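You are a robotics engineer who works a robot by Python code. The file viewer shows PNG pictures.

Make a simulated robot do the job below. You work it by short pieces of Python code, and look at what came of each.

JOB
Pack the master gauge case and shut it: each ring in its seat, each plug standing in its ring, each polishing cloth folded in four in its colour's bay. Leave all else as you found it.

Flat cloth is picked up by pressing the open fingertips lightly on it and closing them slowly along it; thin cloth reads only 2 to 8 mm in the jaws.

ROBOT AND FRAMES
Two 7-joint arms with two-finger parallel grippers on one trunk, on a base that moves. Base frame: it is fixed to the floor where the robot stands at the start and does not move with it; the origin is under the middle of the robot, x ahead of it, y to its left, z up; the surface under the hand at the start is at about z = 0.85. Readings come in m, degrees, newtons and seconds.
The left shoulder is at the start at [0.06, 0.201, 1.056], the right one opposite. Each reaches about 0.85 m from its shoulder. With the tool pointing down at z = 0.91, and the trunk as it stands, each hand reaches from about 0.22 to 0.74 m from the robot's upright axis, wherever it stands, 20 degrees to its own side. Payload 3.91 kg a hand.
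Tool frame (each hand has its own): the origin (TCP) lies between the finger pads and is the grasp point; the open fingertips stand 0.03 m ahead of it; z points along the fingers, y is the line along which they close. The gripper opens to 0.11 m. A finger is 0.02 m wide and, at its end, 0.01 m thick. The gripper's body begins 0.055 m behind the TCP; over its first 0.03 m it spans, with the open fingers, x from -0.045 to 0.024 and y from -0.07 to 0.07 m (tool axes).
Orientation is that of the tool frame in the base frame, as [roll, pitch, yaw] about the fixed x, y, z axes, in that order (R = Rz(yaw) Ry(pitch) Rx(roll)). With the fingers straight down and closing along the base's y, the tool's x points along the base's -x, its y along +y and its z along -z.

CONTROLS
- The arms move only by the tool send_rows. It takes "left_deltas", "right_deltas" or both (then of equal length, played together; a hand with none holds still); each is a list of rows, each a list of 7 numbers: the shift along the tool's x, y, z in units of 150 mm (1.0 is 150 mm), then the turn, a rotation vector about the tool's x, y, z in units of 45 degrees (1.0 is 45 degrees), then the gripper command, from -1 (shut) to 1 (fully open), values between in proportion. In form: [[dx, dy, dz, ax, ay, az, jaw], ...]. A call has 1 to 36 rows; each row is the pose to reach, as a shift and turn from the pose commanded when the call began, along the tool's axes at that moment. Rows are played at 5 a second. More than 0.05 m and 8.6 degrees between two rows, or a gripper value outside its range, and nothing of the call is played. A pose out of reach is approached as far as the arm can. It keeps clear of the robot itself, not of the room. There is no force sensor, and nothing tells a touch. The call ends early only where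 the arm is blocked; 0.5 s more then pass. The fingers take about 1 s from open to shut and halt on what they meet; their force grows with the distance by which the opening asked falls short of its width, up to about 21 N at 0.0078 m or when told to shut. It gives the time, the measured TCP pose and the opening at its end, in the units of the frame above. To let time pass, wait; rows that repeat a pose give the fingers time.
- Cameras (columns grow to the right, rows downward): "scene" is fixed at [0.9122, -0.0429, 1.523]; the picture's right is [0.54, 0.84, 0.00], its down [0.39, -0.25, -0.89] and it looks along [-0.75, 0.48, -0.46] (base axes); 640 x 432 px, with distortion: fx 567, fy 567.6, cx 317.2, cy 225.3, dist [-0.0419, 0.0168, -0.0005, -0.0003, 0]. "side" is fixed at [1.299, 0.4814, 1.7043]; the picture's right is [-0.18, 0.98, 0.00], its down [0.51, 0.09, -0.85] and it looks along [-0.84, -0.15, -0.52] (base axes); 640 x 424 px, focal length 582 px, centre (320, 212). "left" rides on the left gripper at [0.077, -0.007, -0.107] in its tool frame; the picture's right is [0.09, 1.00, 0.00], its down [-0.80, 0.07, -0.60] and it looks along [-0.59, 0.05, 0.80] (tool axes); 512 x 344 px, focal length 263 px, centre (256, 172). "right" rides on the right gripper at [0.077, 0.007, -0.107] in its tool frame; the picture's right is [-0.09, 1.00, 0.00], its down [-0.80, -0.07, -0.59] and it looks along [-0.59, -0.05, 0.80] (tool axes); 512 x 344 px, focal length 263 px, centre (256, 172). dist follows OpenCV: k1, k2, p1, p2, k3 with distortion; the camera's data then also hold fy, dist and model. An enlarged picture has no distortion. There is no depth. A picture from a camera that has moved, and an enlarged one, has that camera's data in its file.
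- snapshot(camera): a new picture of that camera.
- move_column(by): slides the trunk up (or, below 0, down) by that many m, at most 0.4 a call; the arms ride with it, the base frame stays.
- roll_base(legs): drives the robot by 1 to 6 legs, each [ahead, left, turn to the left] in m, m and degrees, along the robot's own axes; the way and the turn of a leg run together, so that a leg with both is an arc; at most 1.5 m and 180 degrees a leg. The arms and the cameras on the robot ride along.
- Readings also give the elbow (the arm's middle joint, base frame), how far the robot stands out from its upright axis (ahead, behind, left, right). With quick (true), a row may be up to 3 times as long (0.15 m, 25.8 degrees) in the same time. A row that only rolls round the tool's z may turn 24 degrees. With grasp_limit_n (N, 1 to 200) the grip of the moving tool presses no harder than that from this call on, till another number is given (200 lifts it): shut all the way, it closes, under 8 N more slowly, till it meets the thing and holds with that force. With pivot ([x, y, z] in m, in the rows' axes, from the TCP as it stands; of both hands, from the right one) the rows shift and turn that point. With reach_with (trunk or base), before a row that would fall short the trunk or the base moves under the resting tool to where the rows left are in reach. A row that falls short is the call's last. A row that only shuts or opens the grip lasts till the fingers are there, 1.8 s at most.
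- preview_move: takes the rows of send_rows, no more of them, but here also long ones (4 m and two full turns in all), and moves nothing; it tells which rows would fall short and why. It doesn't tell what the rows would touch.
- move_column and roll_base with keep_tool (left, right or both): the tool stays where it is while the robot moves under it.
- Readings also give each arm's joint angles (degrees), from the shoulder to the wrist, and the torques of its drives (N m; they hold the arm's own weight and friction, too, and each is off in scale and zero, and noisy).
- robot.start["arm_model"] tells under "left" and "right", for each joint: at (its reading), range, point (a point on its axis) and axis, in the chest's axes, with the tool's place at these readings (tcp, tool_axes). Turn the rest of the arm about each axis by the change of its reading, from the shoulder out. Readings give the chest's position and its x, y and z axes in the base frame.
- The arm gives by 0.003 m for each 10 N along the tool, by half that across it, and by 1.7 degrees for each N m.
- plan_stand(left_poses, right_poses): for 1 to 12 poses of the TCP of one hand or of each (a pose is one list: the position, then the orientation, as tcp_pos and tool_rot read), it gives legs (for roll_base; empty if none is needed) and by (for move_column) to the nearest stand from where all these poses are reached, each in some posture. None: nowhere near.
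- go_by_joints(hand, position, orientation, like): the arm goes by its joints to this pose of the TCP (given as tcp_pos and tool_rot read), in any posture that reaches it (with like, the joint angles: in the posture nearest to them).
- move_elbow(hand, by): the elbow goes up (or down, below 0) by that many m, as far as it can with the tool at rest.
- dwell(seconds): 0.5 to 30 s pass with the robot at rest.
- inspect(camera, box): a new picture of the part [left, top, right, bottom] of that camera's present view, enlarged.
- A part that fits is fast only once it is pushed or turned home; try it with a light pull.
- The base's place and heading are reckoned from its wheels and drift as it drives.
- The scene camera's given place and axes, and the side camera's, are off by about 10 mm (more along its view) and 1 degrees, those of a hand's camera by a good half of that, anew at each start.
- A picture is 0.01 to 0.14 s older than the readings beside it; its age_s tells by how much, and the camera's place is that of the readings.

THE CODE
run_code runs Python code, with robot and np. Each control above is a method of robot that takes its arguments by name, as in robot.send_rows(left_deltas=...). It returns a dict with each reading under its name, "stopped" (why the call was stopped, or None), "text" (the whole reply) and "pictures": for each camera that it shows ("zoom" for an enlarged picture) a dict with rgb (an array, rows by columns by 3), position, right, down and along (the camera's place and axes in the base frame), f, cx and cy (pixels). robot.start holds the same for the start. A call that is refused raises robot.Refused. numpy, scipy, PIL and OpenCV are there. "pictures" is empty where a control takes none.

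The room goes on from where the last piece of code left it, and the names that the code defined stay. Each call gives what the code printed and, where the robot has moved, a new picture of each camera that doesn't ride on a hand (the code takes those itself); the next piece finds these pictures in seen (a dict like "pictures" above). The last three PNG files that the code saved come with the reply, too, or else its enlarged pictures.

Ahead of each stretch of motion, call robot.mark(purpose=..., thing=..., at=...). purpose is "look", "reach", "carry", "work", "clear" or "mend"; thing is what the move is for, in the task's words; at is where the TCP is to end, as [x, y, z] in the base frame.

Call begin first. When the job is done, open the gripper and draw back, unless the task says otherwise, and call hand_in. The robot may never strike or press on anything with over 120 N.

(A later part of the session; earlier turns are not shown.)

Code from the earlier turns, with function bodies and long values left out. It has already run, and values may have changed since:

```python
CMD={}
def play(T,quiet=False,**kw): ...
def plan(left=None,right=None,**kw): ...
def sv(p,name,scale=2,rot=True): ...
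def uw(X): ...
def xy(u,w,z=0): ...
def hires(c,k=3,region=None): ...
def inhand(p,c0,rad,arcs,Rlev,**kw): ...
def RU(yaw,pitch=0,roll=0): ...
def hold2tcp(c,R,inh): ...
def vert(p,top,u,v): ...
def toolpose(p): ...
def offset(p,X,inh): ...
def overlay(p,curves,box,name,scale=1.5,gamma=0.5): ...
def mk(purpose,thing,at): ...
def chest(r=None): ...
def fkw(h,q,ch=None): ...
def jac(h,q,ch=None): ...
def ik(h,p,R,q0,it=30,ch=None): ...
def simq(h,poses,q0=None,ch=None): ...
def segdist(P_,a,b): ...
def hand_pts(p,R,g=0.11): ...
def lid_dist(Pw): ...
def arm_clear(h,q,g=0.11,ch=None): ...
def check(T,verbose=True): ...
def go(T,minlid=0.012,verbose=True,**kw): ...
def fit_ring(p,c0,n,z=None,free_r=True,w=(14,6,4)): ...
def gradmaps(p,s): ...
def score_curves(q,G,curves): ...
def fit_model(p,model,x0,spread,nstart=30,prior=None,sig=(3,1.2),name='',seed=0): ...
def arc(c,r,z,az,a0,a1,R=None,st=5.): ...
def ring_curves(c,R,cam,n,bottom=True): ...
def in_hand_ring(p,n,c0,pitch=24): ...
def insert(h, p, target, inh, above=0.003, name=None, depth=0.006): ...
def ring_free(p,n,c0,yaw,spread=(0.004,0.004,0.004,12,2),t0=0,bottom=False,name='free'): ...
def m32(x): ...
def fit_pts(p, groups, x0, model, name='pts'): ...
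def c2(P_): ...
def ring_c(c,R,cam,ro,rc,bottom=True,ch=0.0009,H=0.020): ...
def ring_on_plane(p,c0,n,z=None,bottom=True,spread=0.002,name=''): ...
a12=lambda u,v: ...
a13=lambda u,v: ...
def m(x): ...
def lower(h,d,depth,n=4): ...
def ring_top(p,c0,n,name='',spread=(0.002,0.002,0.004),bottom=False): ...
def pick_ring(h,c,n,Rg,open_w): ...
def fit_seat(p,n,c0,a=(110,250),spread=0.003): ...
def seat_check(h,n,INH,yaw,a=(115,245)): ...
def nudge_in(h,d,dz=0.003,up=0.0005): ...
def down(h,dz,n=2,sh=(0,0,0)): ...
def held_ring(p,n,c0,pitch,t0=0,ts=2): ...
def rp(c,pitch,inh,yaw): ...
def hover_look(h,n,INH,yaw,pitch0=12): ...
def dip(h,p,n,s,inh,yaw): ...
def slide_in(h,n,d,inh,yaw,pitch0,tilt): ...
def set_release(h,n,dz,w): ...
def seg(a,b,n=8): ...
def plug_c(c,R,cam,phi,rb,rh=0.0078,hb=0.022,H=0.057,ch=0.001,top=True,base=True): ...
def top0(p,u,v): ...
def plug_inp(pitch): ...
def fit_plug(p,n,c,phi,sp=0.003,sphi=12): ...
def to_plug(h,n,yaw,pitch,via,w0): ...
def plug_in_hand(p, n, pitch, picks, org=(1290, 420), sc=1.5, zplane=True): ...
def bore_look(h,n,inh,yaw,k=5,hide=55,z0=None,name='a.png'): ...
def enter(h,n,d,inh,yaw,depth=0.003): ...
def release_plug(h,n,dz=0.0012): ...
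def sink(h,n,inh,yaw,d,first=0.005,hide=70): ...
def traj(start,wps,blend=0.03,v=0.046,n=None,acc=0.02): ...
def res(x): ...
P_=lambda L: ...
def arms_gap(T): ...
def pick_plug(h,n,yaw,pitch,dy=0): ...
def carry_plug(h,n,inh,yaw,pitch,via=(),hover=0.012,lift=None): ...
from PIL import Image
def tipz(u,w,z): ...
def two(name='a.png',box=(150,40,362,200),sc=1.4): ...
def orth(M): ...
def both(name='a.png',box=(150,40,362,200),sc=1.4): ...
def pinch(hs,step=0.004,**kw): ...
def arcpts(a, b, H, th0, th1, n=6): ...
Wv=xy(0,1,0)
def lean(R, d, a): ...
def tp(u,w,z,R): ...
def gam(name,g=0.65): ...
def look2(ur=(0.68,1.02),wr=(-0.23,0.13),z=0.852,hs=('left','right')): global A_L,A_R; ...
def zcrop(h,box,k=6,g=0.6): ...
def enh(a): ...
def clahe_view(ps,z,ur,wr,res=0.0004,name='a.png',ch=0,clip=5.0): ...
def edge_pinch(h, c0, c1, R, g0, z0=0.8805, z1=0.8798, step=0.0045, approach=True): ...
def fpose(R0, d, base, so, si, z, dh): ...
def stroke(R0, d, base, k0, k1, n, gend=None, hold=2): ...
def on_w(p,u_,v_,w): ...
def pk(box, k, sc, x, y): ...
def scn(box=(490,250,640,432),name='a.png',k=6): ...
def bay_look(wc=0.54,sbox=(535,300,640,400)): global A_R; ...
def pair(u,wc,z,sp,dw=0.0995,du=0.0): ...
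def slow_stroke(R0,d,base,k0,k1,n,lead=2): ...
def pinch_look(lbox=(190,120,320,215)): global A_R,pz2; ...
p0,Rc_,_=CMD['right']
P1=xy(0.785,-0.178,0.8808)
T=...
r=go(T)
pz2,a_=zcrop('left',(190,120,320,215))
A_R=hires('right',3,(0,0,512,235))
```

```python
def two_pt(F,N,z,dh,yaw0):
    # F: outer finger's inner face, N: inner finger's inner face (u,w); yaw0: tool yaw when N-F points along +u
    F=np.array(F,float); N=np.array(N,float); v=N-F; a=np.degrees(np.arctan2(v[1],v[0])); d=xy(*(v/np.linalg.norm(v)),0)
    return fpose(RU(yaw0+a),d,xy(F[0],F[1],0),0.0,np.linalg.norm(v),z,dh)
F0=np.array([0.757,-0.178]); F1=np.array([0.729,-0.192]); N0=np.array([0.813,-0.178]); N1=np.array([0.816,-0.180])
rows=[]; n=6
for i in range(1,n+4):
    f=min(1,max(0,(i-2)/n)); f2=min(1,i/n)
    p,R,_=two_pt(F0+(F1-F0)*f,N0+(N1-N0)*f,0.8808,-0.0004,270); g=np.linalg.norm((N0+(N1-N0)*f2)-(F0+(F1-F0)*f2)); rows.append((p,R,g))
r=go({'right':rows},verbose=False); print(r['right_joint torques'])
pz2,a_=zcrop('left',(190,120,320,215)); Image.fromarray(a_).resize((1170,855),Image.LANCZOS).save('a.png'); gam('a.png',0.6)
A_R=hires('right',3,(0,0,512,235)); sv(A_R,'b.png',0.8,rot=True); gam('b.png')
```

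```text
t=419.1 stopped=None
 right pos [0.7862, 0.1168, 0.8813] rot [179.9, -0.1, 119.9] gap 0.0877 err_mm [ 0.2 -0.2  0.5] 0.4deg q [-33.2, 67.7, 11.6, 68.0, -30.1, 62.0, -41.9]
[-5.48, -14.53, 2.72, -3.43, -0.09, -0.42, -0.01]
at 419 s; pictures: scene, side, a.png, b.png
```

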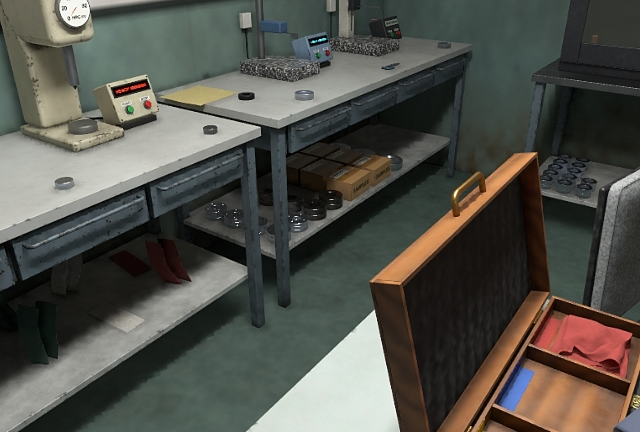

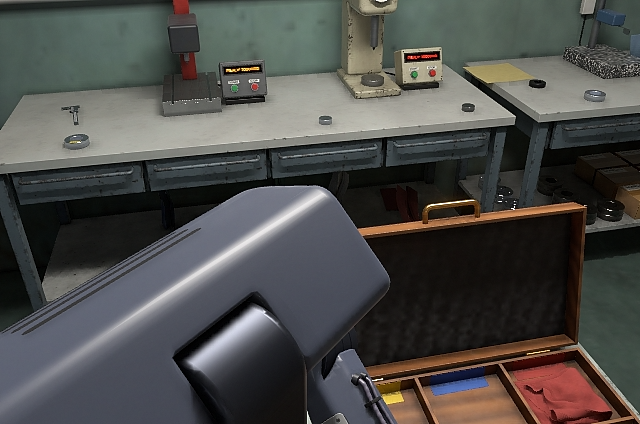

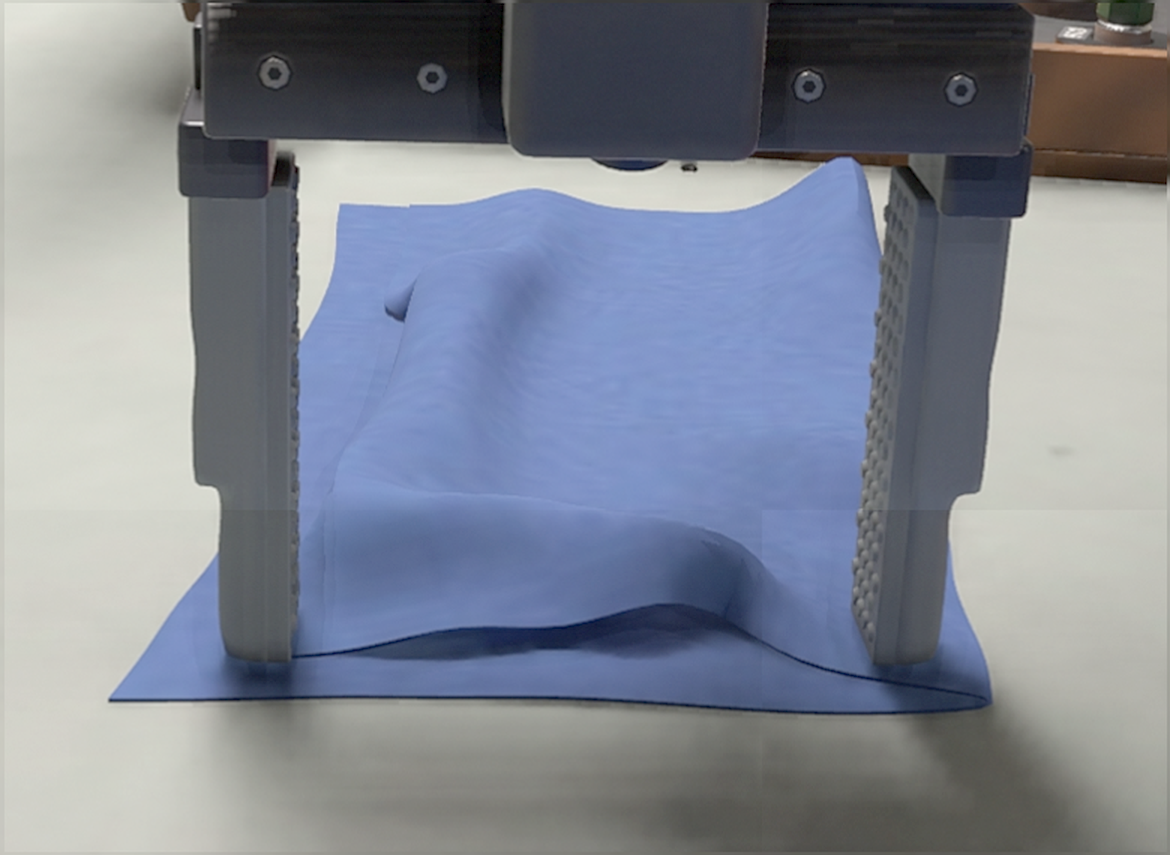

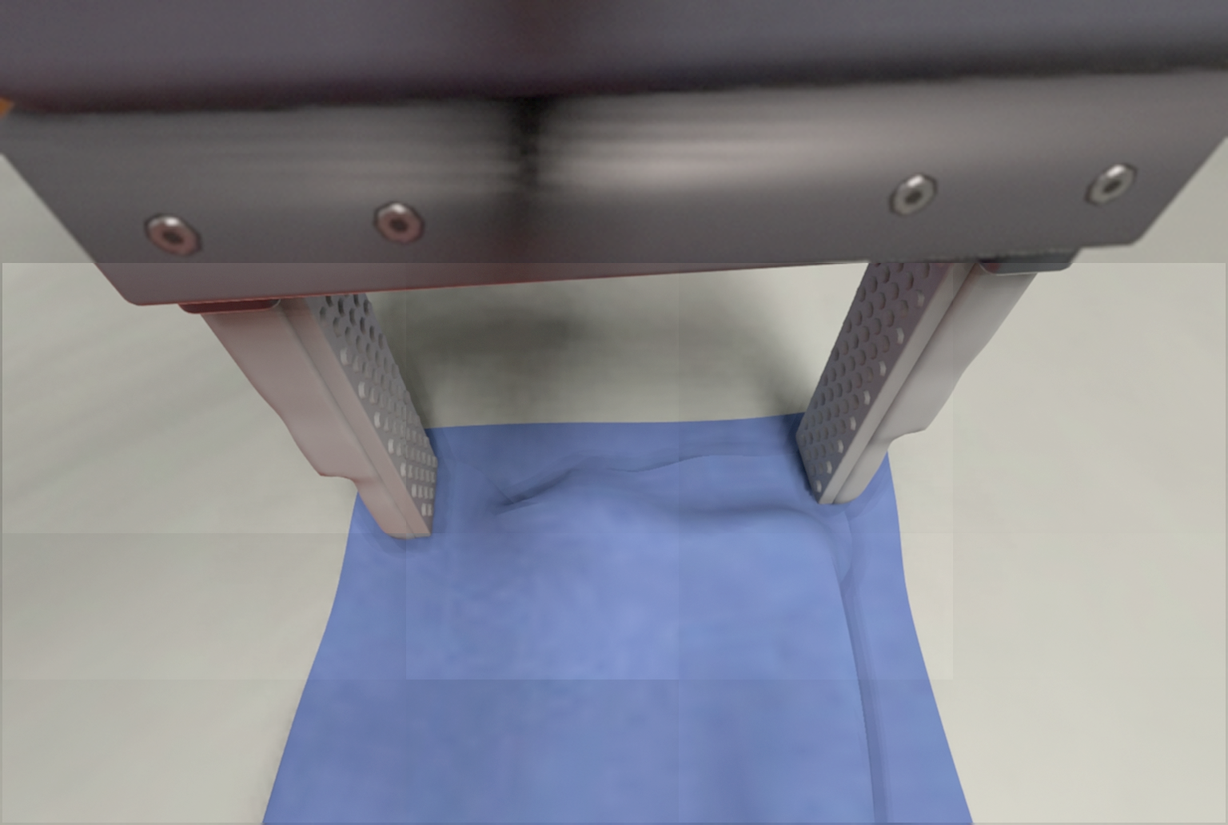

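```python
pl,Rl,gl=CMD['left']; pr,Rr_,gr=CMD['right']
mk('reach','blue polishing cloth',xy(0.82,0.022,0.88))
T=plan(right=[(pr+[0,0,0.035],Rr_,gr,0.6),(xy(0.78,0.0,0.99),RU(270,15),0.08),(xy(0.78,0.17,1.02),RU(270,45),0.08)],
       left=[(xy(0.81,-0.2,0.975),RU(90,15),0.032),(xy(0.82,0.02,0.94),RU(90,0),0.032)],blend=0.03)
print(arms_gap(T))
ok,out=check(T)
```

```text
0.06840435030737209
left end q [-20.  51.  25.  90. -40.  63. -25.] margins [ 76.  67. 109.  46. 124.  44.  68.] lid 0.115 elbow [ 0.94 -0.23  1.29] maxstep 11
right end q [  37.   30.   32.   91.   10.   68. -103.] margins [ 92.  51. 115.  55. 134.  47.  69.] lid 0.075 elbow [1.06 0.35 1.3 ] maxstep 12
12 rows: every row is in reach
at 419 s; pictures: scene, side
```

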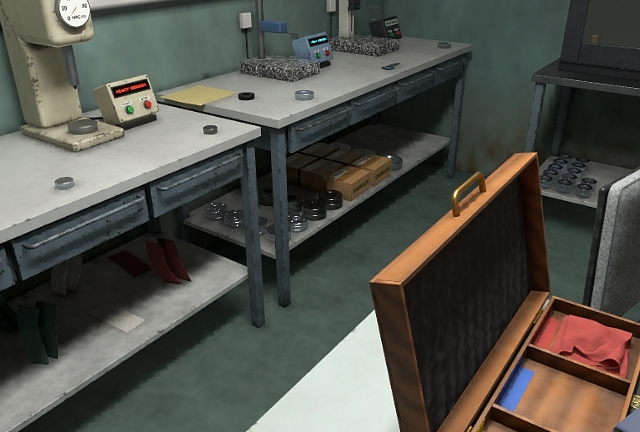

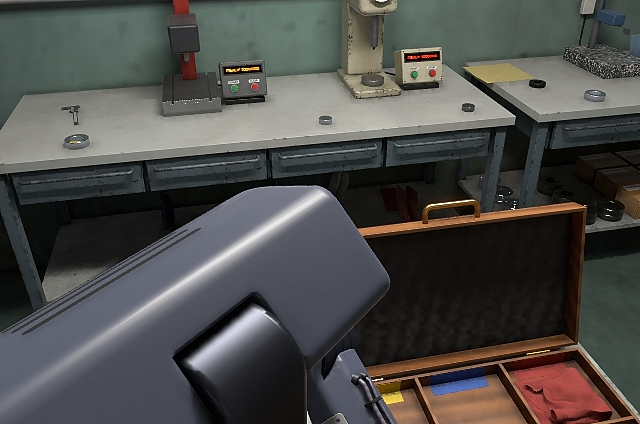

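```python
import inspect as _i
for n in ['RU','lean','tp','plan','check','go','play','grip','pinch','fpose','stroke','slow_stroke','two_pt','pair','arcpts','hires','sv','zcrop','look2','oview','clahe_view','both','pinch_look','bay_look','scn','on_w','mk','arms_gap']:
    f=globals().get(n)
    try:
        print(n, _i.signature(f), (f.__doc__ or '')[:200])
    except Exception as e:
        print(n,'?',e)
print({h:(np.round(uw(CMD[h][0]),4),np.round(CMD[h][0][2],4),CMD[h][2]) for h in CMD})
print(type(T), T.keys() if hasattr(T,'keys') else len(T))
p=robot.snapshot(camera='side')['pictures']['side']
from PIL import Image
Image.fromarray(p['rgb']).save('side_now.png')
p=robot.snapshot(camera='scene')['pictures']['scene']
Image.fromarray(p['rgb']).save('scene_now.png')
```

```text
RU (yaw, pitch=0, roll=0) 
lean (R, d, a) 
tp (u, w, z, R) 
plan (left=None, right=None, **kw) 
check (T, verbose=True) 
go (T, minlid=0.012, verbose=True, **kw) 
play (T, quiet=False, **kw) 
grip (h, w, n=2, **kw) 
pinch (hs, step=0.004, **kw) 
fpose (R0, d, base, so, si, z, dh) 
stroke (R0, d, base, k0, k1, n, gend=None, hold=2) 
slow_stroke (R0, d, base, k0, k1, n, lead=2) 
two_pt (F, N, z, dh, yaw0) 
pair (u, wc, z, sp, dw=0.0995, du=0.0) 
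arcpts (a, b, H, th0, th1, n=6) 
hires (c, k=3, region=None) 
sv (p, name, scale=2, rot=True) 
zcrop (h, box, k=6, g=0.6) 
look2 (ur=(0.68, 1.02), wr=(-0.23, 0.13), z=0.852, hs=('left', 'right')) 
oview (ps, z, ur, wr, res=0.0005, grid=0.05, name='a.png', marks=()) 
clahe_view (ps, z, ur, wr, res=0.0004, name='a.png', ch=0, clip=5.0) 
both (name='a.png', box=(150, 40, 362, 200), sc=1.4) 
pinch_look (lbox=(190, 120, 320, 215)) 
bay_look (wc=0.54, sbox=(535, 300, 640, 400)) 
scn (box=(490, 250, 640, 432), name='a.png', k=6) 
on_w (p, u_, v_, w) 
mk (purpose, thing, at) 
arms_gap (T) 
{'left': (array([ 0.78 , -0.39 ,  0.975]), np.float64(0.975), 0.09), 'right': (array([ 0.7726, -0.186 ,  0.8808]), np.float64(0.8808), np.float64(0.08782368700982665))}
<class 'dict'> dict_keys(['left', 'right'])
at 419 s; pictures: side_now.png, scene_now.png
```

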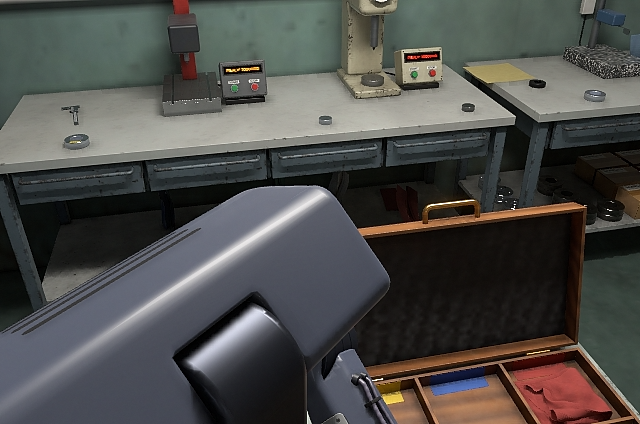

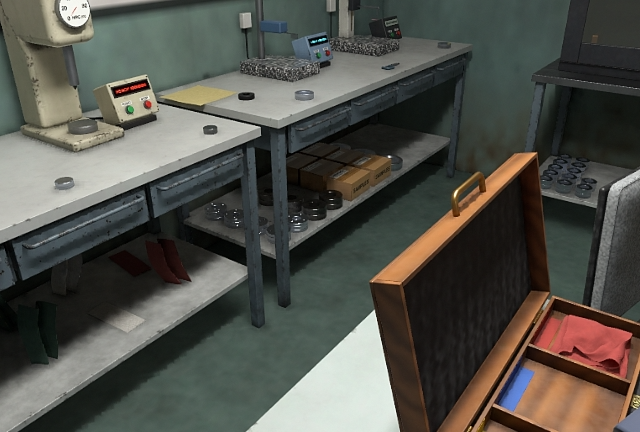

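```python
print({h:len(T[h]) for h in T})
check(T); print(arms_gap(T))
```

```text
{'left': 12, 'right': 12}
left end q [-20.  51.  25.  90. -40.  63. -25.] margins [ 76.  67. 109.  46. 124.  44.  68.] lid 0.115 elbow [ 0.94 -0.23  1.29] maxstep 11
right end q [  37.   30.   32.   91.   10.   68. -103.] margins [ 92.  51. 115.  55. 134.  47.  69.] lid 0.075 elbow [1.06 0.35 1.3 ] maxstep 12
12 rows: every row is in reach
0.06840435030737209
at 419 s; pictures: scene, side
```

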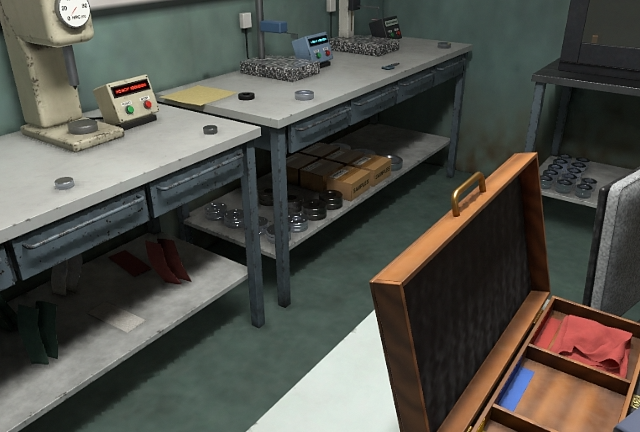

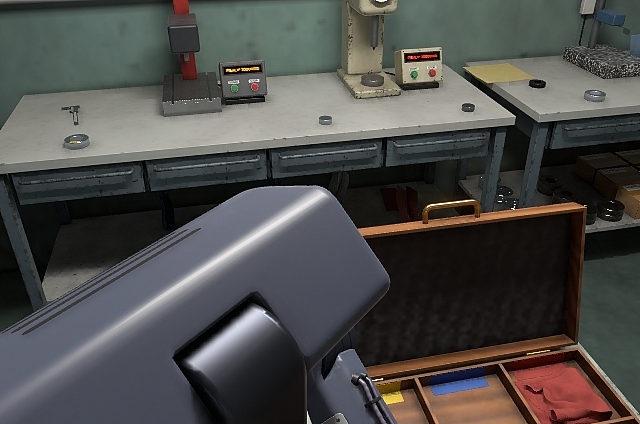

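```python
go(T)
look2(ur=(0.64,0.94),wr=(-0.26,0.13))
```

```text
left end q [-20.  51.  25.  90. -40.  63. -25.] margins [ 76.  67. 109.  46. 124.  44.  68.] lid 0.115 elbow [ 0.94 -0.23  1.29] maxstep 11
right end q [  37.   30.   32.   91.   10.   68. -103.] margins [ 92.  51. 115.  55. 134.  47.  69.] lid 0.075 elbow [1.06 0.35 1.3 ] maxstep 12
12 rows: every row is in reach
t=422.1 stopped=None
 left pos [0.7532, 0.3275, 0.9405] rot [180.0, 0.1, -68.0] gap 0.0323 err_mm [0.4 1.8 0.5] 0.1deg q [-20.0, 50.5, 25.3, 90.4, -39.6, 62.7, -24.6]
 right pos [0.6576, 0.4531, 1.0198] rot [-179.7, 45.2, 112.5] gap 0.0796 err_mm [-1.9  3.3 -0.2] 0.4deg q [36.6, 29.6, 31.1, 91.1, 10.6, 67.9, -104.3]
at 422 s; pictures: scene, side, b.png, c.png, a.png
```

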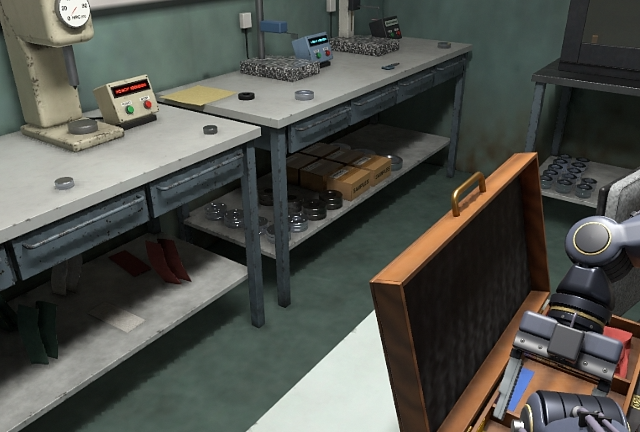

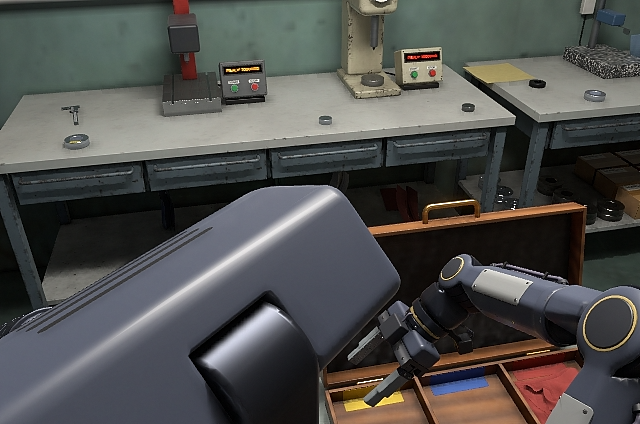

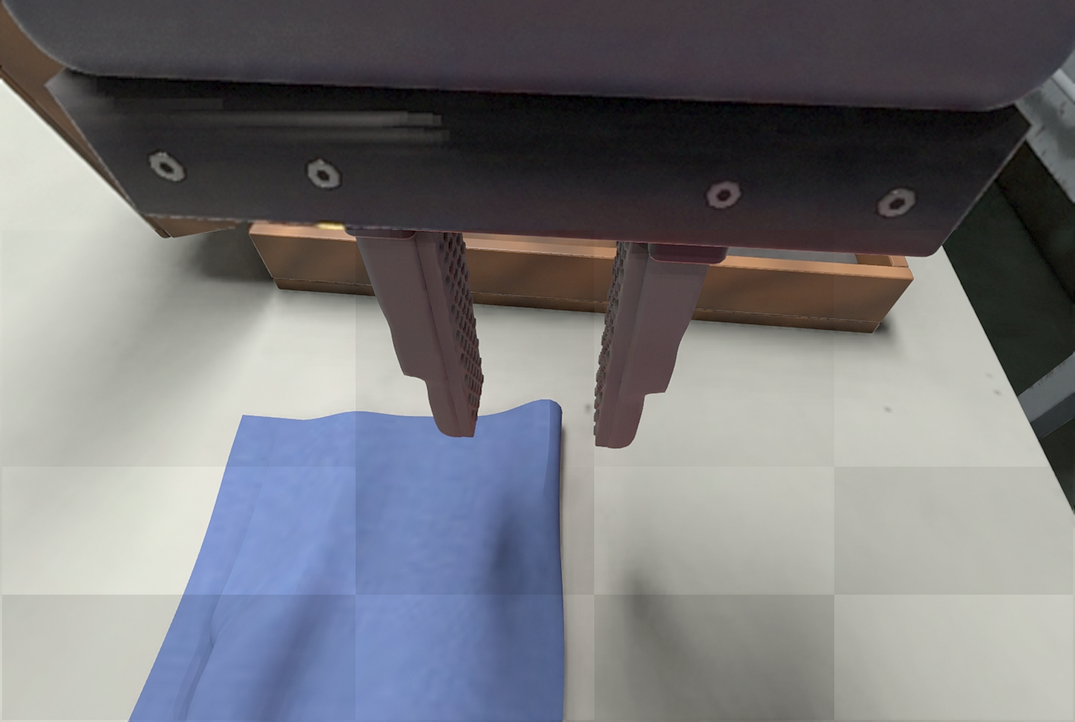

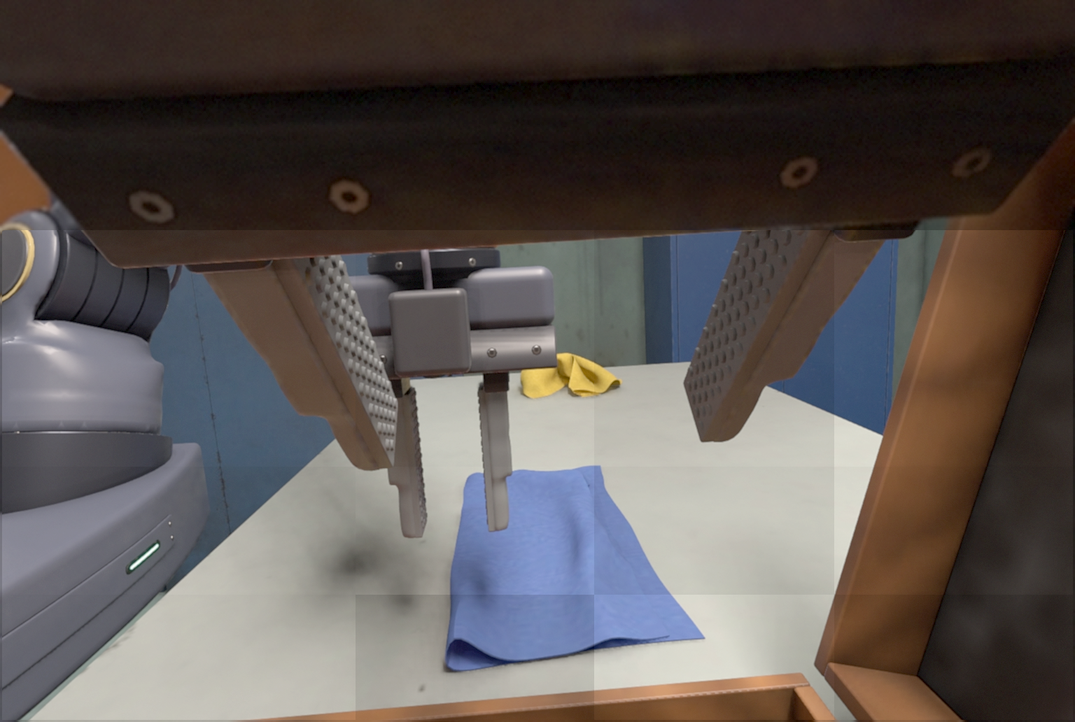

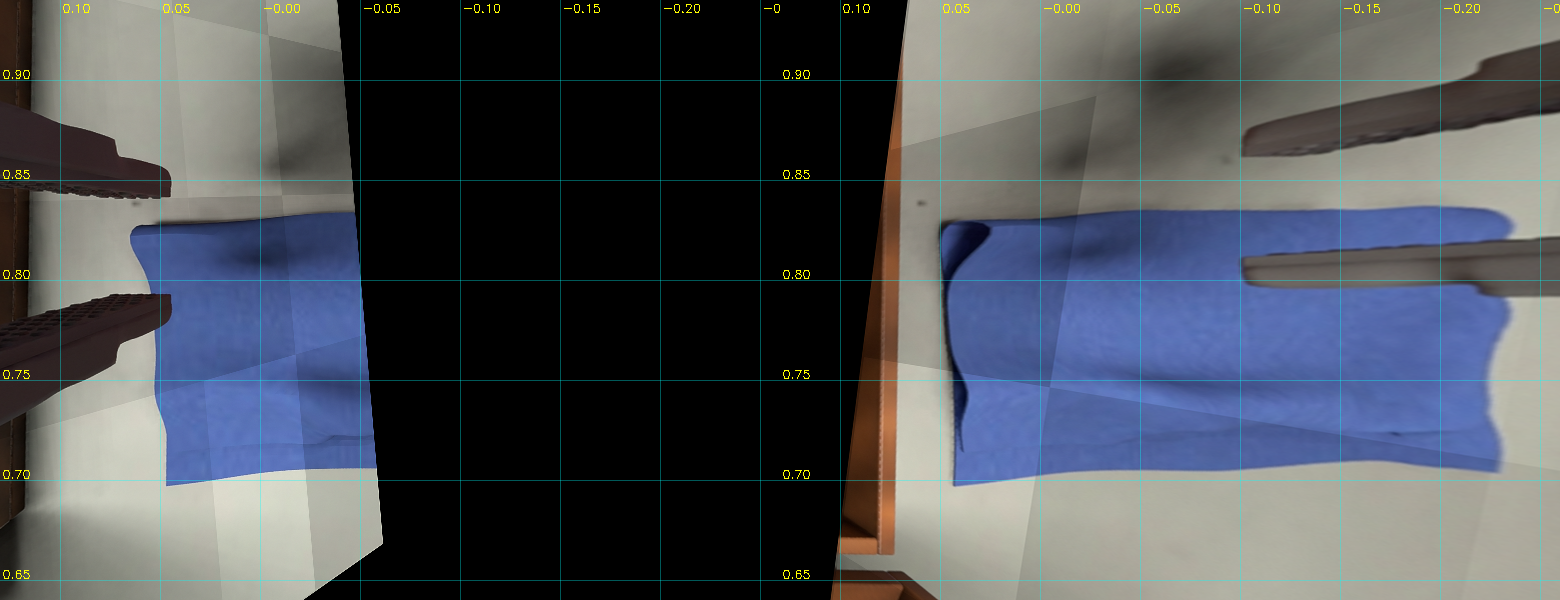

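```python
print([type(x) for x in T['left'][0]], T['left'][0][2])
R90=RU(90)
mk('reach','blue polishing cloth',xy(0.822,0.02,0.8815))
T=plan(left=[(xy(0.822,0.02,0.895),R90,0.032),(xy(0.822,0.02,0.8815),R90,0.032,0.3)])
print(len(T['left']),[np.round(uw(t[0]),4) for t in T['left']])
```

```text
[<class 'numpy.ndarray'>, <class 'numpy.ndarray'>, <class 'float'>] 0.032
4 [array([0.8204, 0.02  , 0.9301]), array([0.8214, 0.02  , 0.9061]), array([0.822 , 0.02  , 0.8904]), array([0.822 , 0.02  , 0.8815])]
at 422 s; pictures: none, as the robot has not moved
```

```python
go(T,verbose=False)
pl,al=zcrop('left',(190,110,330,215),6)
pr,ar=zcrop('right',(220,0,340,100),6)
Image.fromarray(al).save('a.png'); Image.fromarray(ar).save('b.png')
```

```text
t=424.0 stopped=None
 left pos [0.7554, 0.3273, 0.8827] rot [180.0, 0.0, -68.0] gap 0.0324 err_mm [0.7 0.8 1.2] 0.0deg q [-19.8, 55.8, 21.7, 92.9, -43.3, 54.9, -22.1]
at 424 s; pictures: scene, side, a.png, b.png
```

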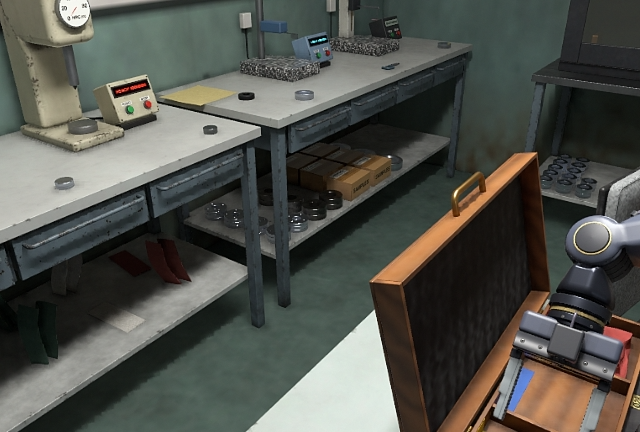

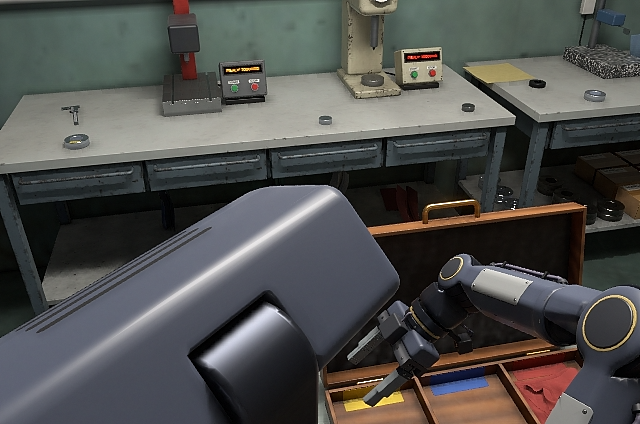

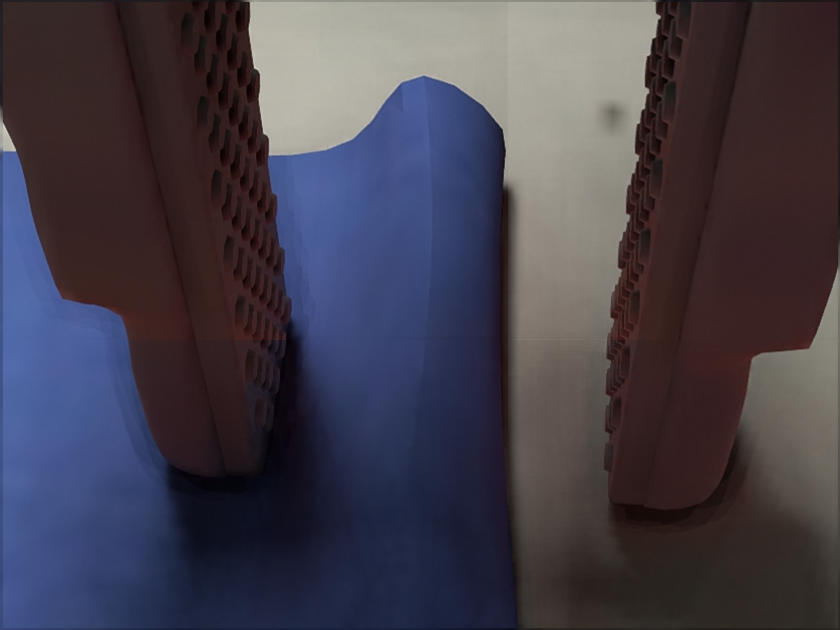

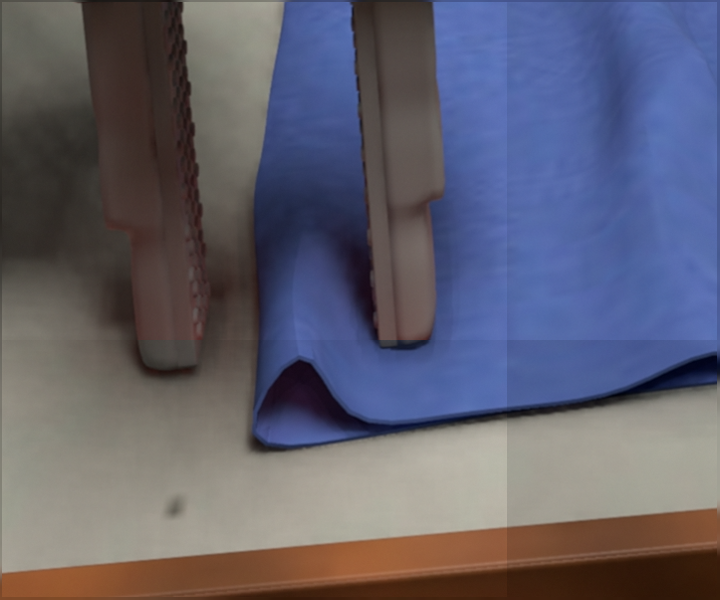

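```python
n=7
rows=[]
for k in range(1,n+2):
    f=min(1,max(0,(k-1)/n)); fg=min(1,k/n)
    rows.append((xy(0.822-0.013*f,0.02,0.8815),R90,0.032*(1-fg)))
T={'left':rows}
play(T)
pl,al=zcrop('left',(190,110,330,215),6)
pr,ar=zcrop('right',(220,0,340,100),6)
Image.fromarray(al).save('a.png'); Image.fromarray(ar).save('b.png')
```

```text
t=426.4 stopped=None
 left pos [0.7417, 0.3211, 0.8826] rot [-179.6, -0.2, -68.1] gap 0.0024 err_mm [-0.9 -0.5  1.1] 0.5deg q [-19.3, 57.0, 21.7, 89.8, -42.9, 56.6, -24.2]
at 426 s; pictures: scene, side, a.png, b.png
```

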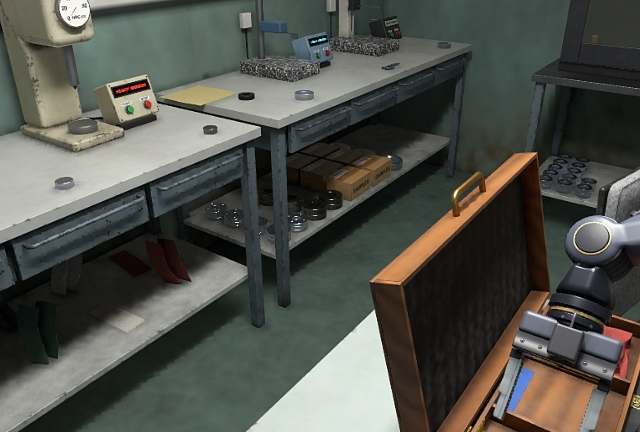

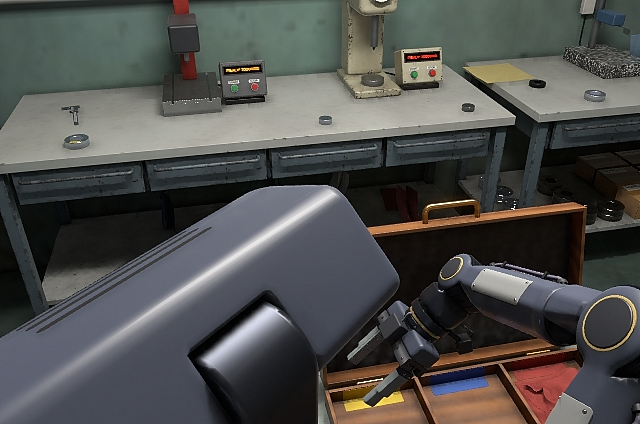

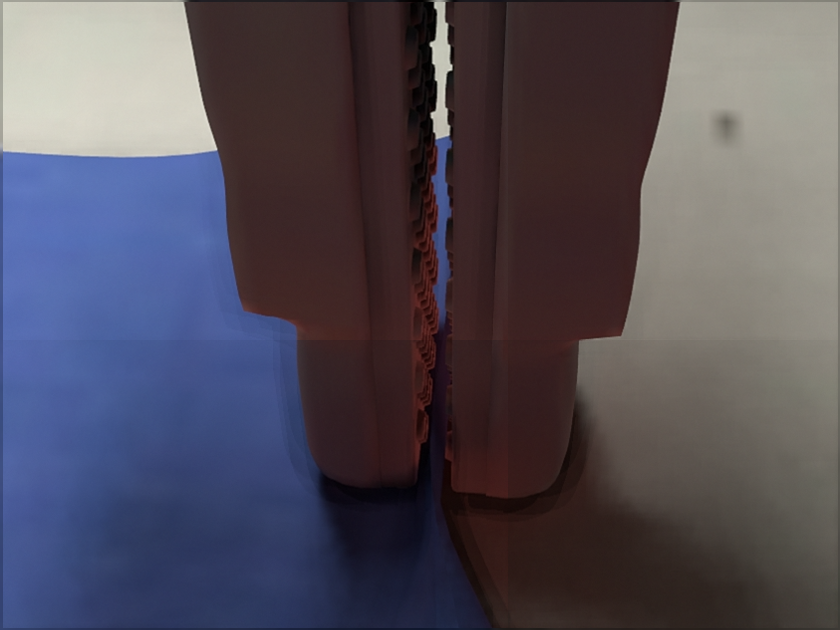

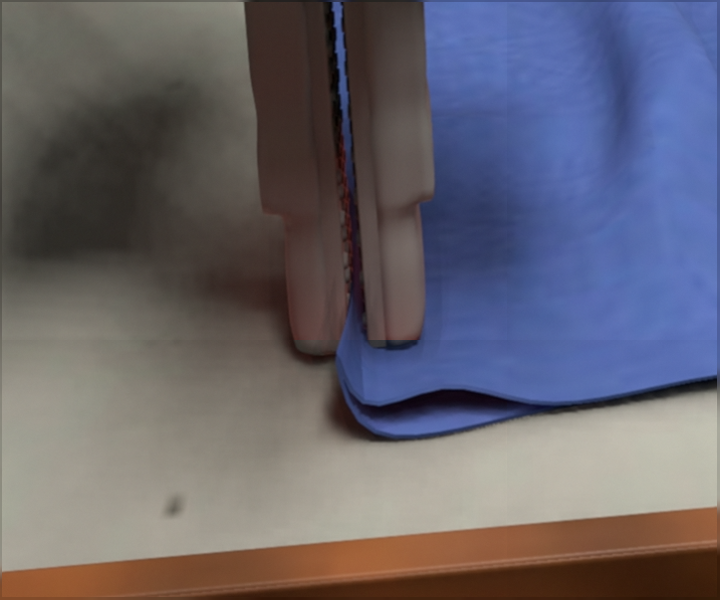

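```python
R20=RU(90,20)
mk('carry','blue polishing cloth',tp(0.775,-0.035,1.01,R20))
T=plan(left=[(tp(0.805,0.016,0.885,RU(90,3)),RU(90,3),0.0,0.5),(tp(0.788,-0.005,0.95,RU(90,11)),RU(90,11),0.0,0.6),(tp(0.775,-0.035,1.01,R20),R20,0.0,0.6)])
go(T)
pl=hires('left',2); pr=hires('right',2)
sv(pl,'a.png',1); sv(pr,'b.png',1)
```

```text
left end q [  2.  37.  38.  90. -25.  62. -47.] margins [111.  63. 109.  61. 122.  53. 125.] lid 0.095 elbow [ 0.98 -0.34  1.31] maxstep 4
8 rows: every row is in reach
t=428.4 stopped=None
 left pos [0.7358, 0.2475, 1.0393] rot [-179.9, 20.0, -68.0] gap 0.0024 err_mm [ 0.3 -0.9  1.1] 0.1deg q [1.8, 36.6, 37.0, 89.7, -24.3, 61.5, -47.4]
at 429 s; pictures: scene, side, a.png, b.png
```

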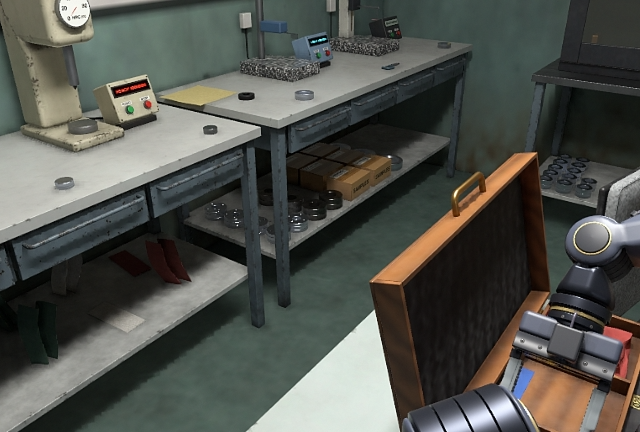

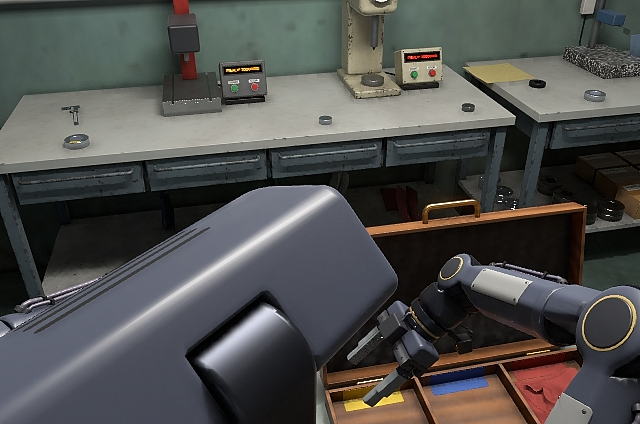

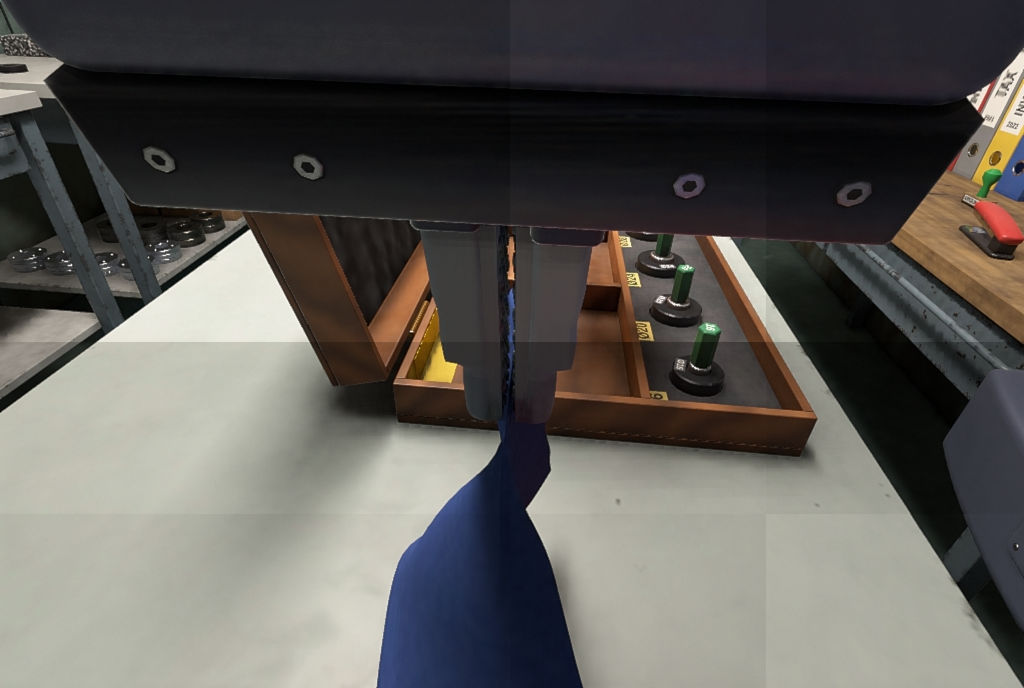

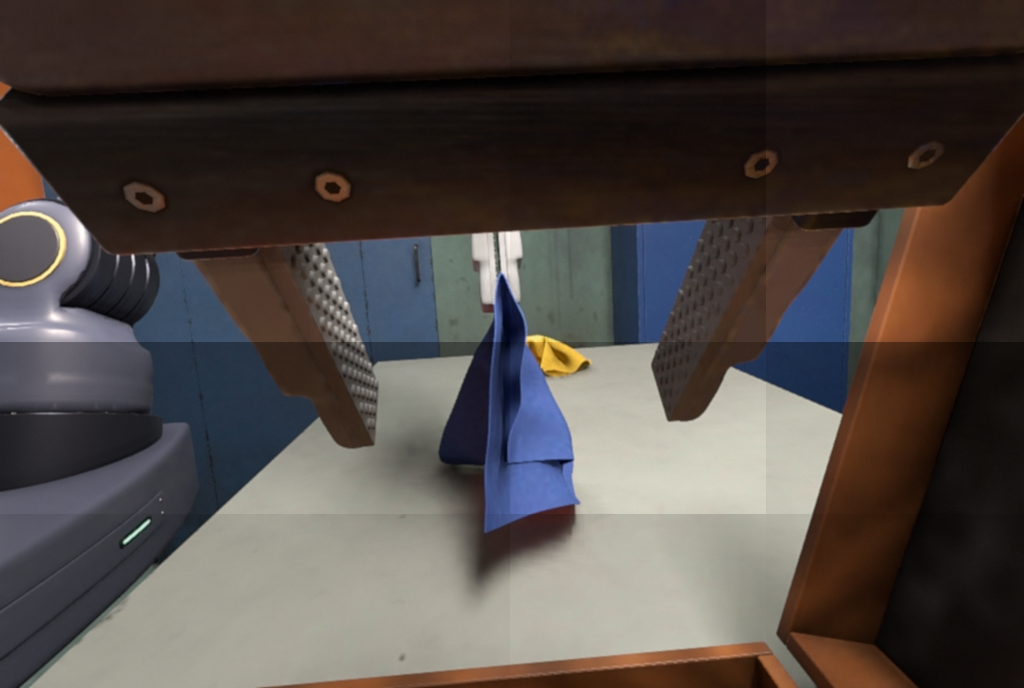

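```python
pr,ar=zcrop('right',(205,70,305,215),6,0.8)
Image.fromarray(ar).save('b.png')
print(ar.shape, pr['f'], pr['cx'],pr['cy'])
s=robot.snapshot(camera='right')['pictures']['right']
def r2(px,py): return (512-px/2, 344-py/2)
for nm,(px,py) in dict(apex=(502,273),top=(508,460),bot=(485,532),tipL=(487,311),b2=(578,503),t2=(573,460)).items():
    u_,v_=r2(px,py)
    print(nm,[np.round(on_w(s,u_,v_,w),4) for w in (0.03,0.0,-0.03)])
```

```text
(870, 600, 3) 1576.8000000000002 1536.0 1032.0
Traceback (most recent call last):
  File "code186", line 9, in <module>
    print(nm,[np.round(on_w(s,u_,v_,w),4) for w in (0.03,0.0,-0.03)])
                       ~~~~^^^^^^^^^^^
  File "code146", line 2, in on_w
    q=corr(p); X=bp(q,u_,v_,0.85); c=np.array(q['position']); a=uw(c); b=uw(X); t=(w-a[1])/(b[1]-a[1]); return a+(b-a)*t
  File "code15", line 8, in corr
    x=CAL[p['cam']] if x is None else x
          ~^^^^^^^
KeyError: 'cam'
at 429 s; pictures: b.png
```

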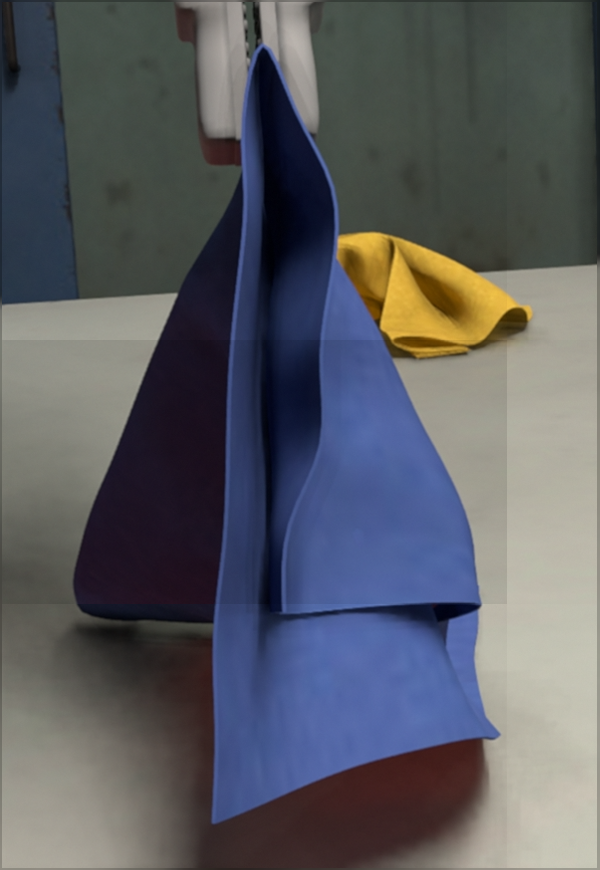

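```python
s['cam']='right'
for nm,(px,py) in dict(apex=(502,273),top=(508,460),bot=(485,532),tipL=(487,311),b2=(578,503),t2=(573,460)).items():
    u_,v_=r2(px,py)
    print(nm,[np.round(on_w(s,u_,v_,w),4) for w in (0.03,0.0,-0.03,-0.06)])
print(uw(np.array(s['position'])))
```

```text
apex [array([0.7765, 0.03  , 1.0363]), array([0.7751, 0.    , 1.0359]), array([ 0.7737, -0.03  ,  1.0355]), array([ 0.7723, -0.06  ,  1.0352])]
top [array([0.7796, 0.03  , 0.9375]), array([0.7786, 0.    , 0.9261]), array([ 0.7776, -0.03  ,  0.9146]), array([ 0.7766, -0.06  ,  0.9032])]
bot [array([0.7947, 0.03  , 0.8979]), array([0.7954, 0.    , 0.882 ]), array([ 0.796 , -0.03  ,  0.8662]), array([ 0.7967, -0.06  ,  0.8503])]
tipL [array([0.7854, 0.03  , 1.0176]), array([0.785 , 0.    , 1.0151]), array([ 0.7846, -0.03  ,  1.0127]), array([ 0.7842, -0.06  ,  1.0102])]
b2 [array([0.7431, 0.03  , 0.9098]), array([0.738 , 0.    , 0.8952]), array([ 0.7329, -0.03  ,  0.8807]), array([ 0.7278, -0.06  ,  0.8662])]
t2 [array([0.7448, 0.03  , 0.9344]), array([0.7398, 0.    , 0.9227]), array([ 0.7349, -0.03  ,  0.9109]), array([ 0.73  , -0.06  ,  0.8991])]
[0.7866 0.3034 1.0423]
at 429 s; pictures: none, as the robot has not moved
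```

```python
R_a=pr
def zc(px,py,box,k=6): return (box[2]-px/k, box[3]-py/k)
box=(205,70,305,215)
for nm,pts in dict(apex=[(262,45)],long=[(247,90),(243,180),(238,260),(231,360),(226,500),(218,620),(214,822)],short=[(290,95),(325,170),(336,220),(322,330),(320,430),(288,520),(283,611)]).items():
    print(nm,[np.round(on_w(s,*zc(px,py,box),-0.008),4).tolist() for px,py in pts])
S_a=s
R60=RU(270,60)
print(np.round(uw(xy(0,0,0)+R60[:,2])-uw(xy(0,0,0)),3), np.round(uw(xy(0,0,0)+R60[:,0])-uw(xy(0,0,0)),3))
```

```text
apex [[0.7751, -0.008, 1.0358]]
long [[0.7786, -0.008, 1.0274], [0.7805, -0.008, 1.0101], [0.7825, -0.008, 0.9944], [0.7852, -0.008, 0.9746], [0.7882, -0.008, 0.9461], [0.7915, -0.008, 0.9212], [0.7953, -0.008, 0.8778]]
short [[0.7703, -0.008, 1.0259], [0.7644, -0.008, 1.0109], [0.7628, -0.008, 1.001], [0.7669, -0.008, 0.9793], [0.7685, -0.008, 0.959], [0.776, -0.008, 0.9409], [0.7783, -0.008, 0.9219]]
[-0.    -0.866 -0.5  ] [ 0.     0.5   -0.866]
at 429 s; pictures: none, as the robot has not moved
```

```python
mk('mend','blue polishing cloth',tp(0.787,-0.024,0.988,R60))
T=plan(right=[(tp(0.787,0.06,1.022,RU(270,57)),RU(270,57),0.02),(tp(0.787,0.019,1.013,R60),R60,0.02,0.5)])
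print(arms_gap(T))
go(T)
box=(195,60,315,225)
pr,ar=zcrop('right',box,6,0.8)
Image.fromarray(ar).save('b.png')
S_b=robot.snapshot(camera='right')['pictures']['right']; S_b['cam']='right'
```

```text
0.030156943104318327
right end q [  32.   35.   39.  100.   24.   53. -105.] margins [ 93.  83. 108.  52. 140.  48.  67.] lid 0.076 elbow [1.03 0.35 1.28] maxstep 4
6 rows: every row is in reach
t=431.3 stopped=None
 right pos [0.7115, 0.3358, 1.0278] rot [-180.0, 60.1, 112.0] gap 0.0203 err_mm [-1.3 -0.7 -0.2] 0.1deg q [32.3, 35.4, 38.8, 100.5, 23.5, 53.6, -104.8]
at 431 s; pictures: scene, side, b.png
```

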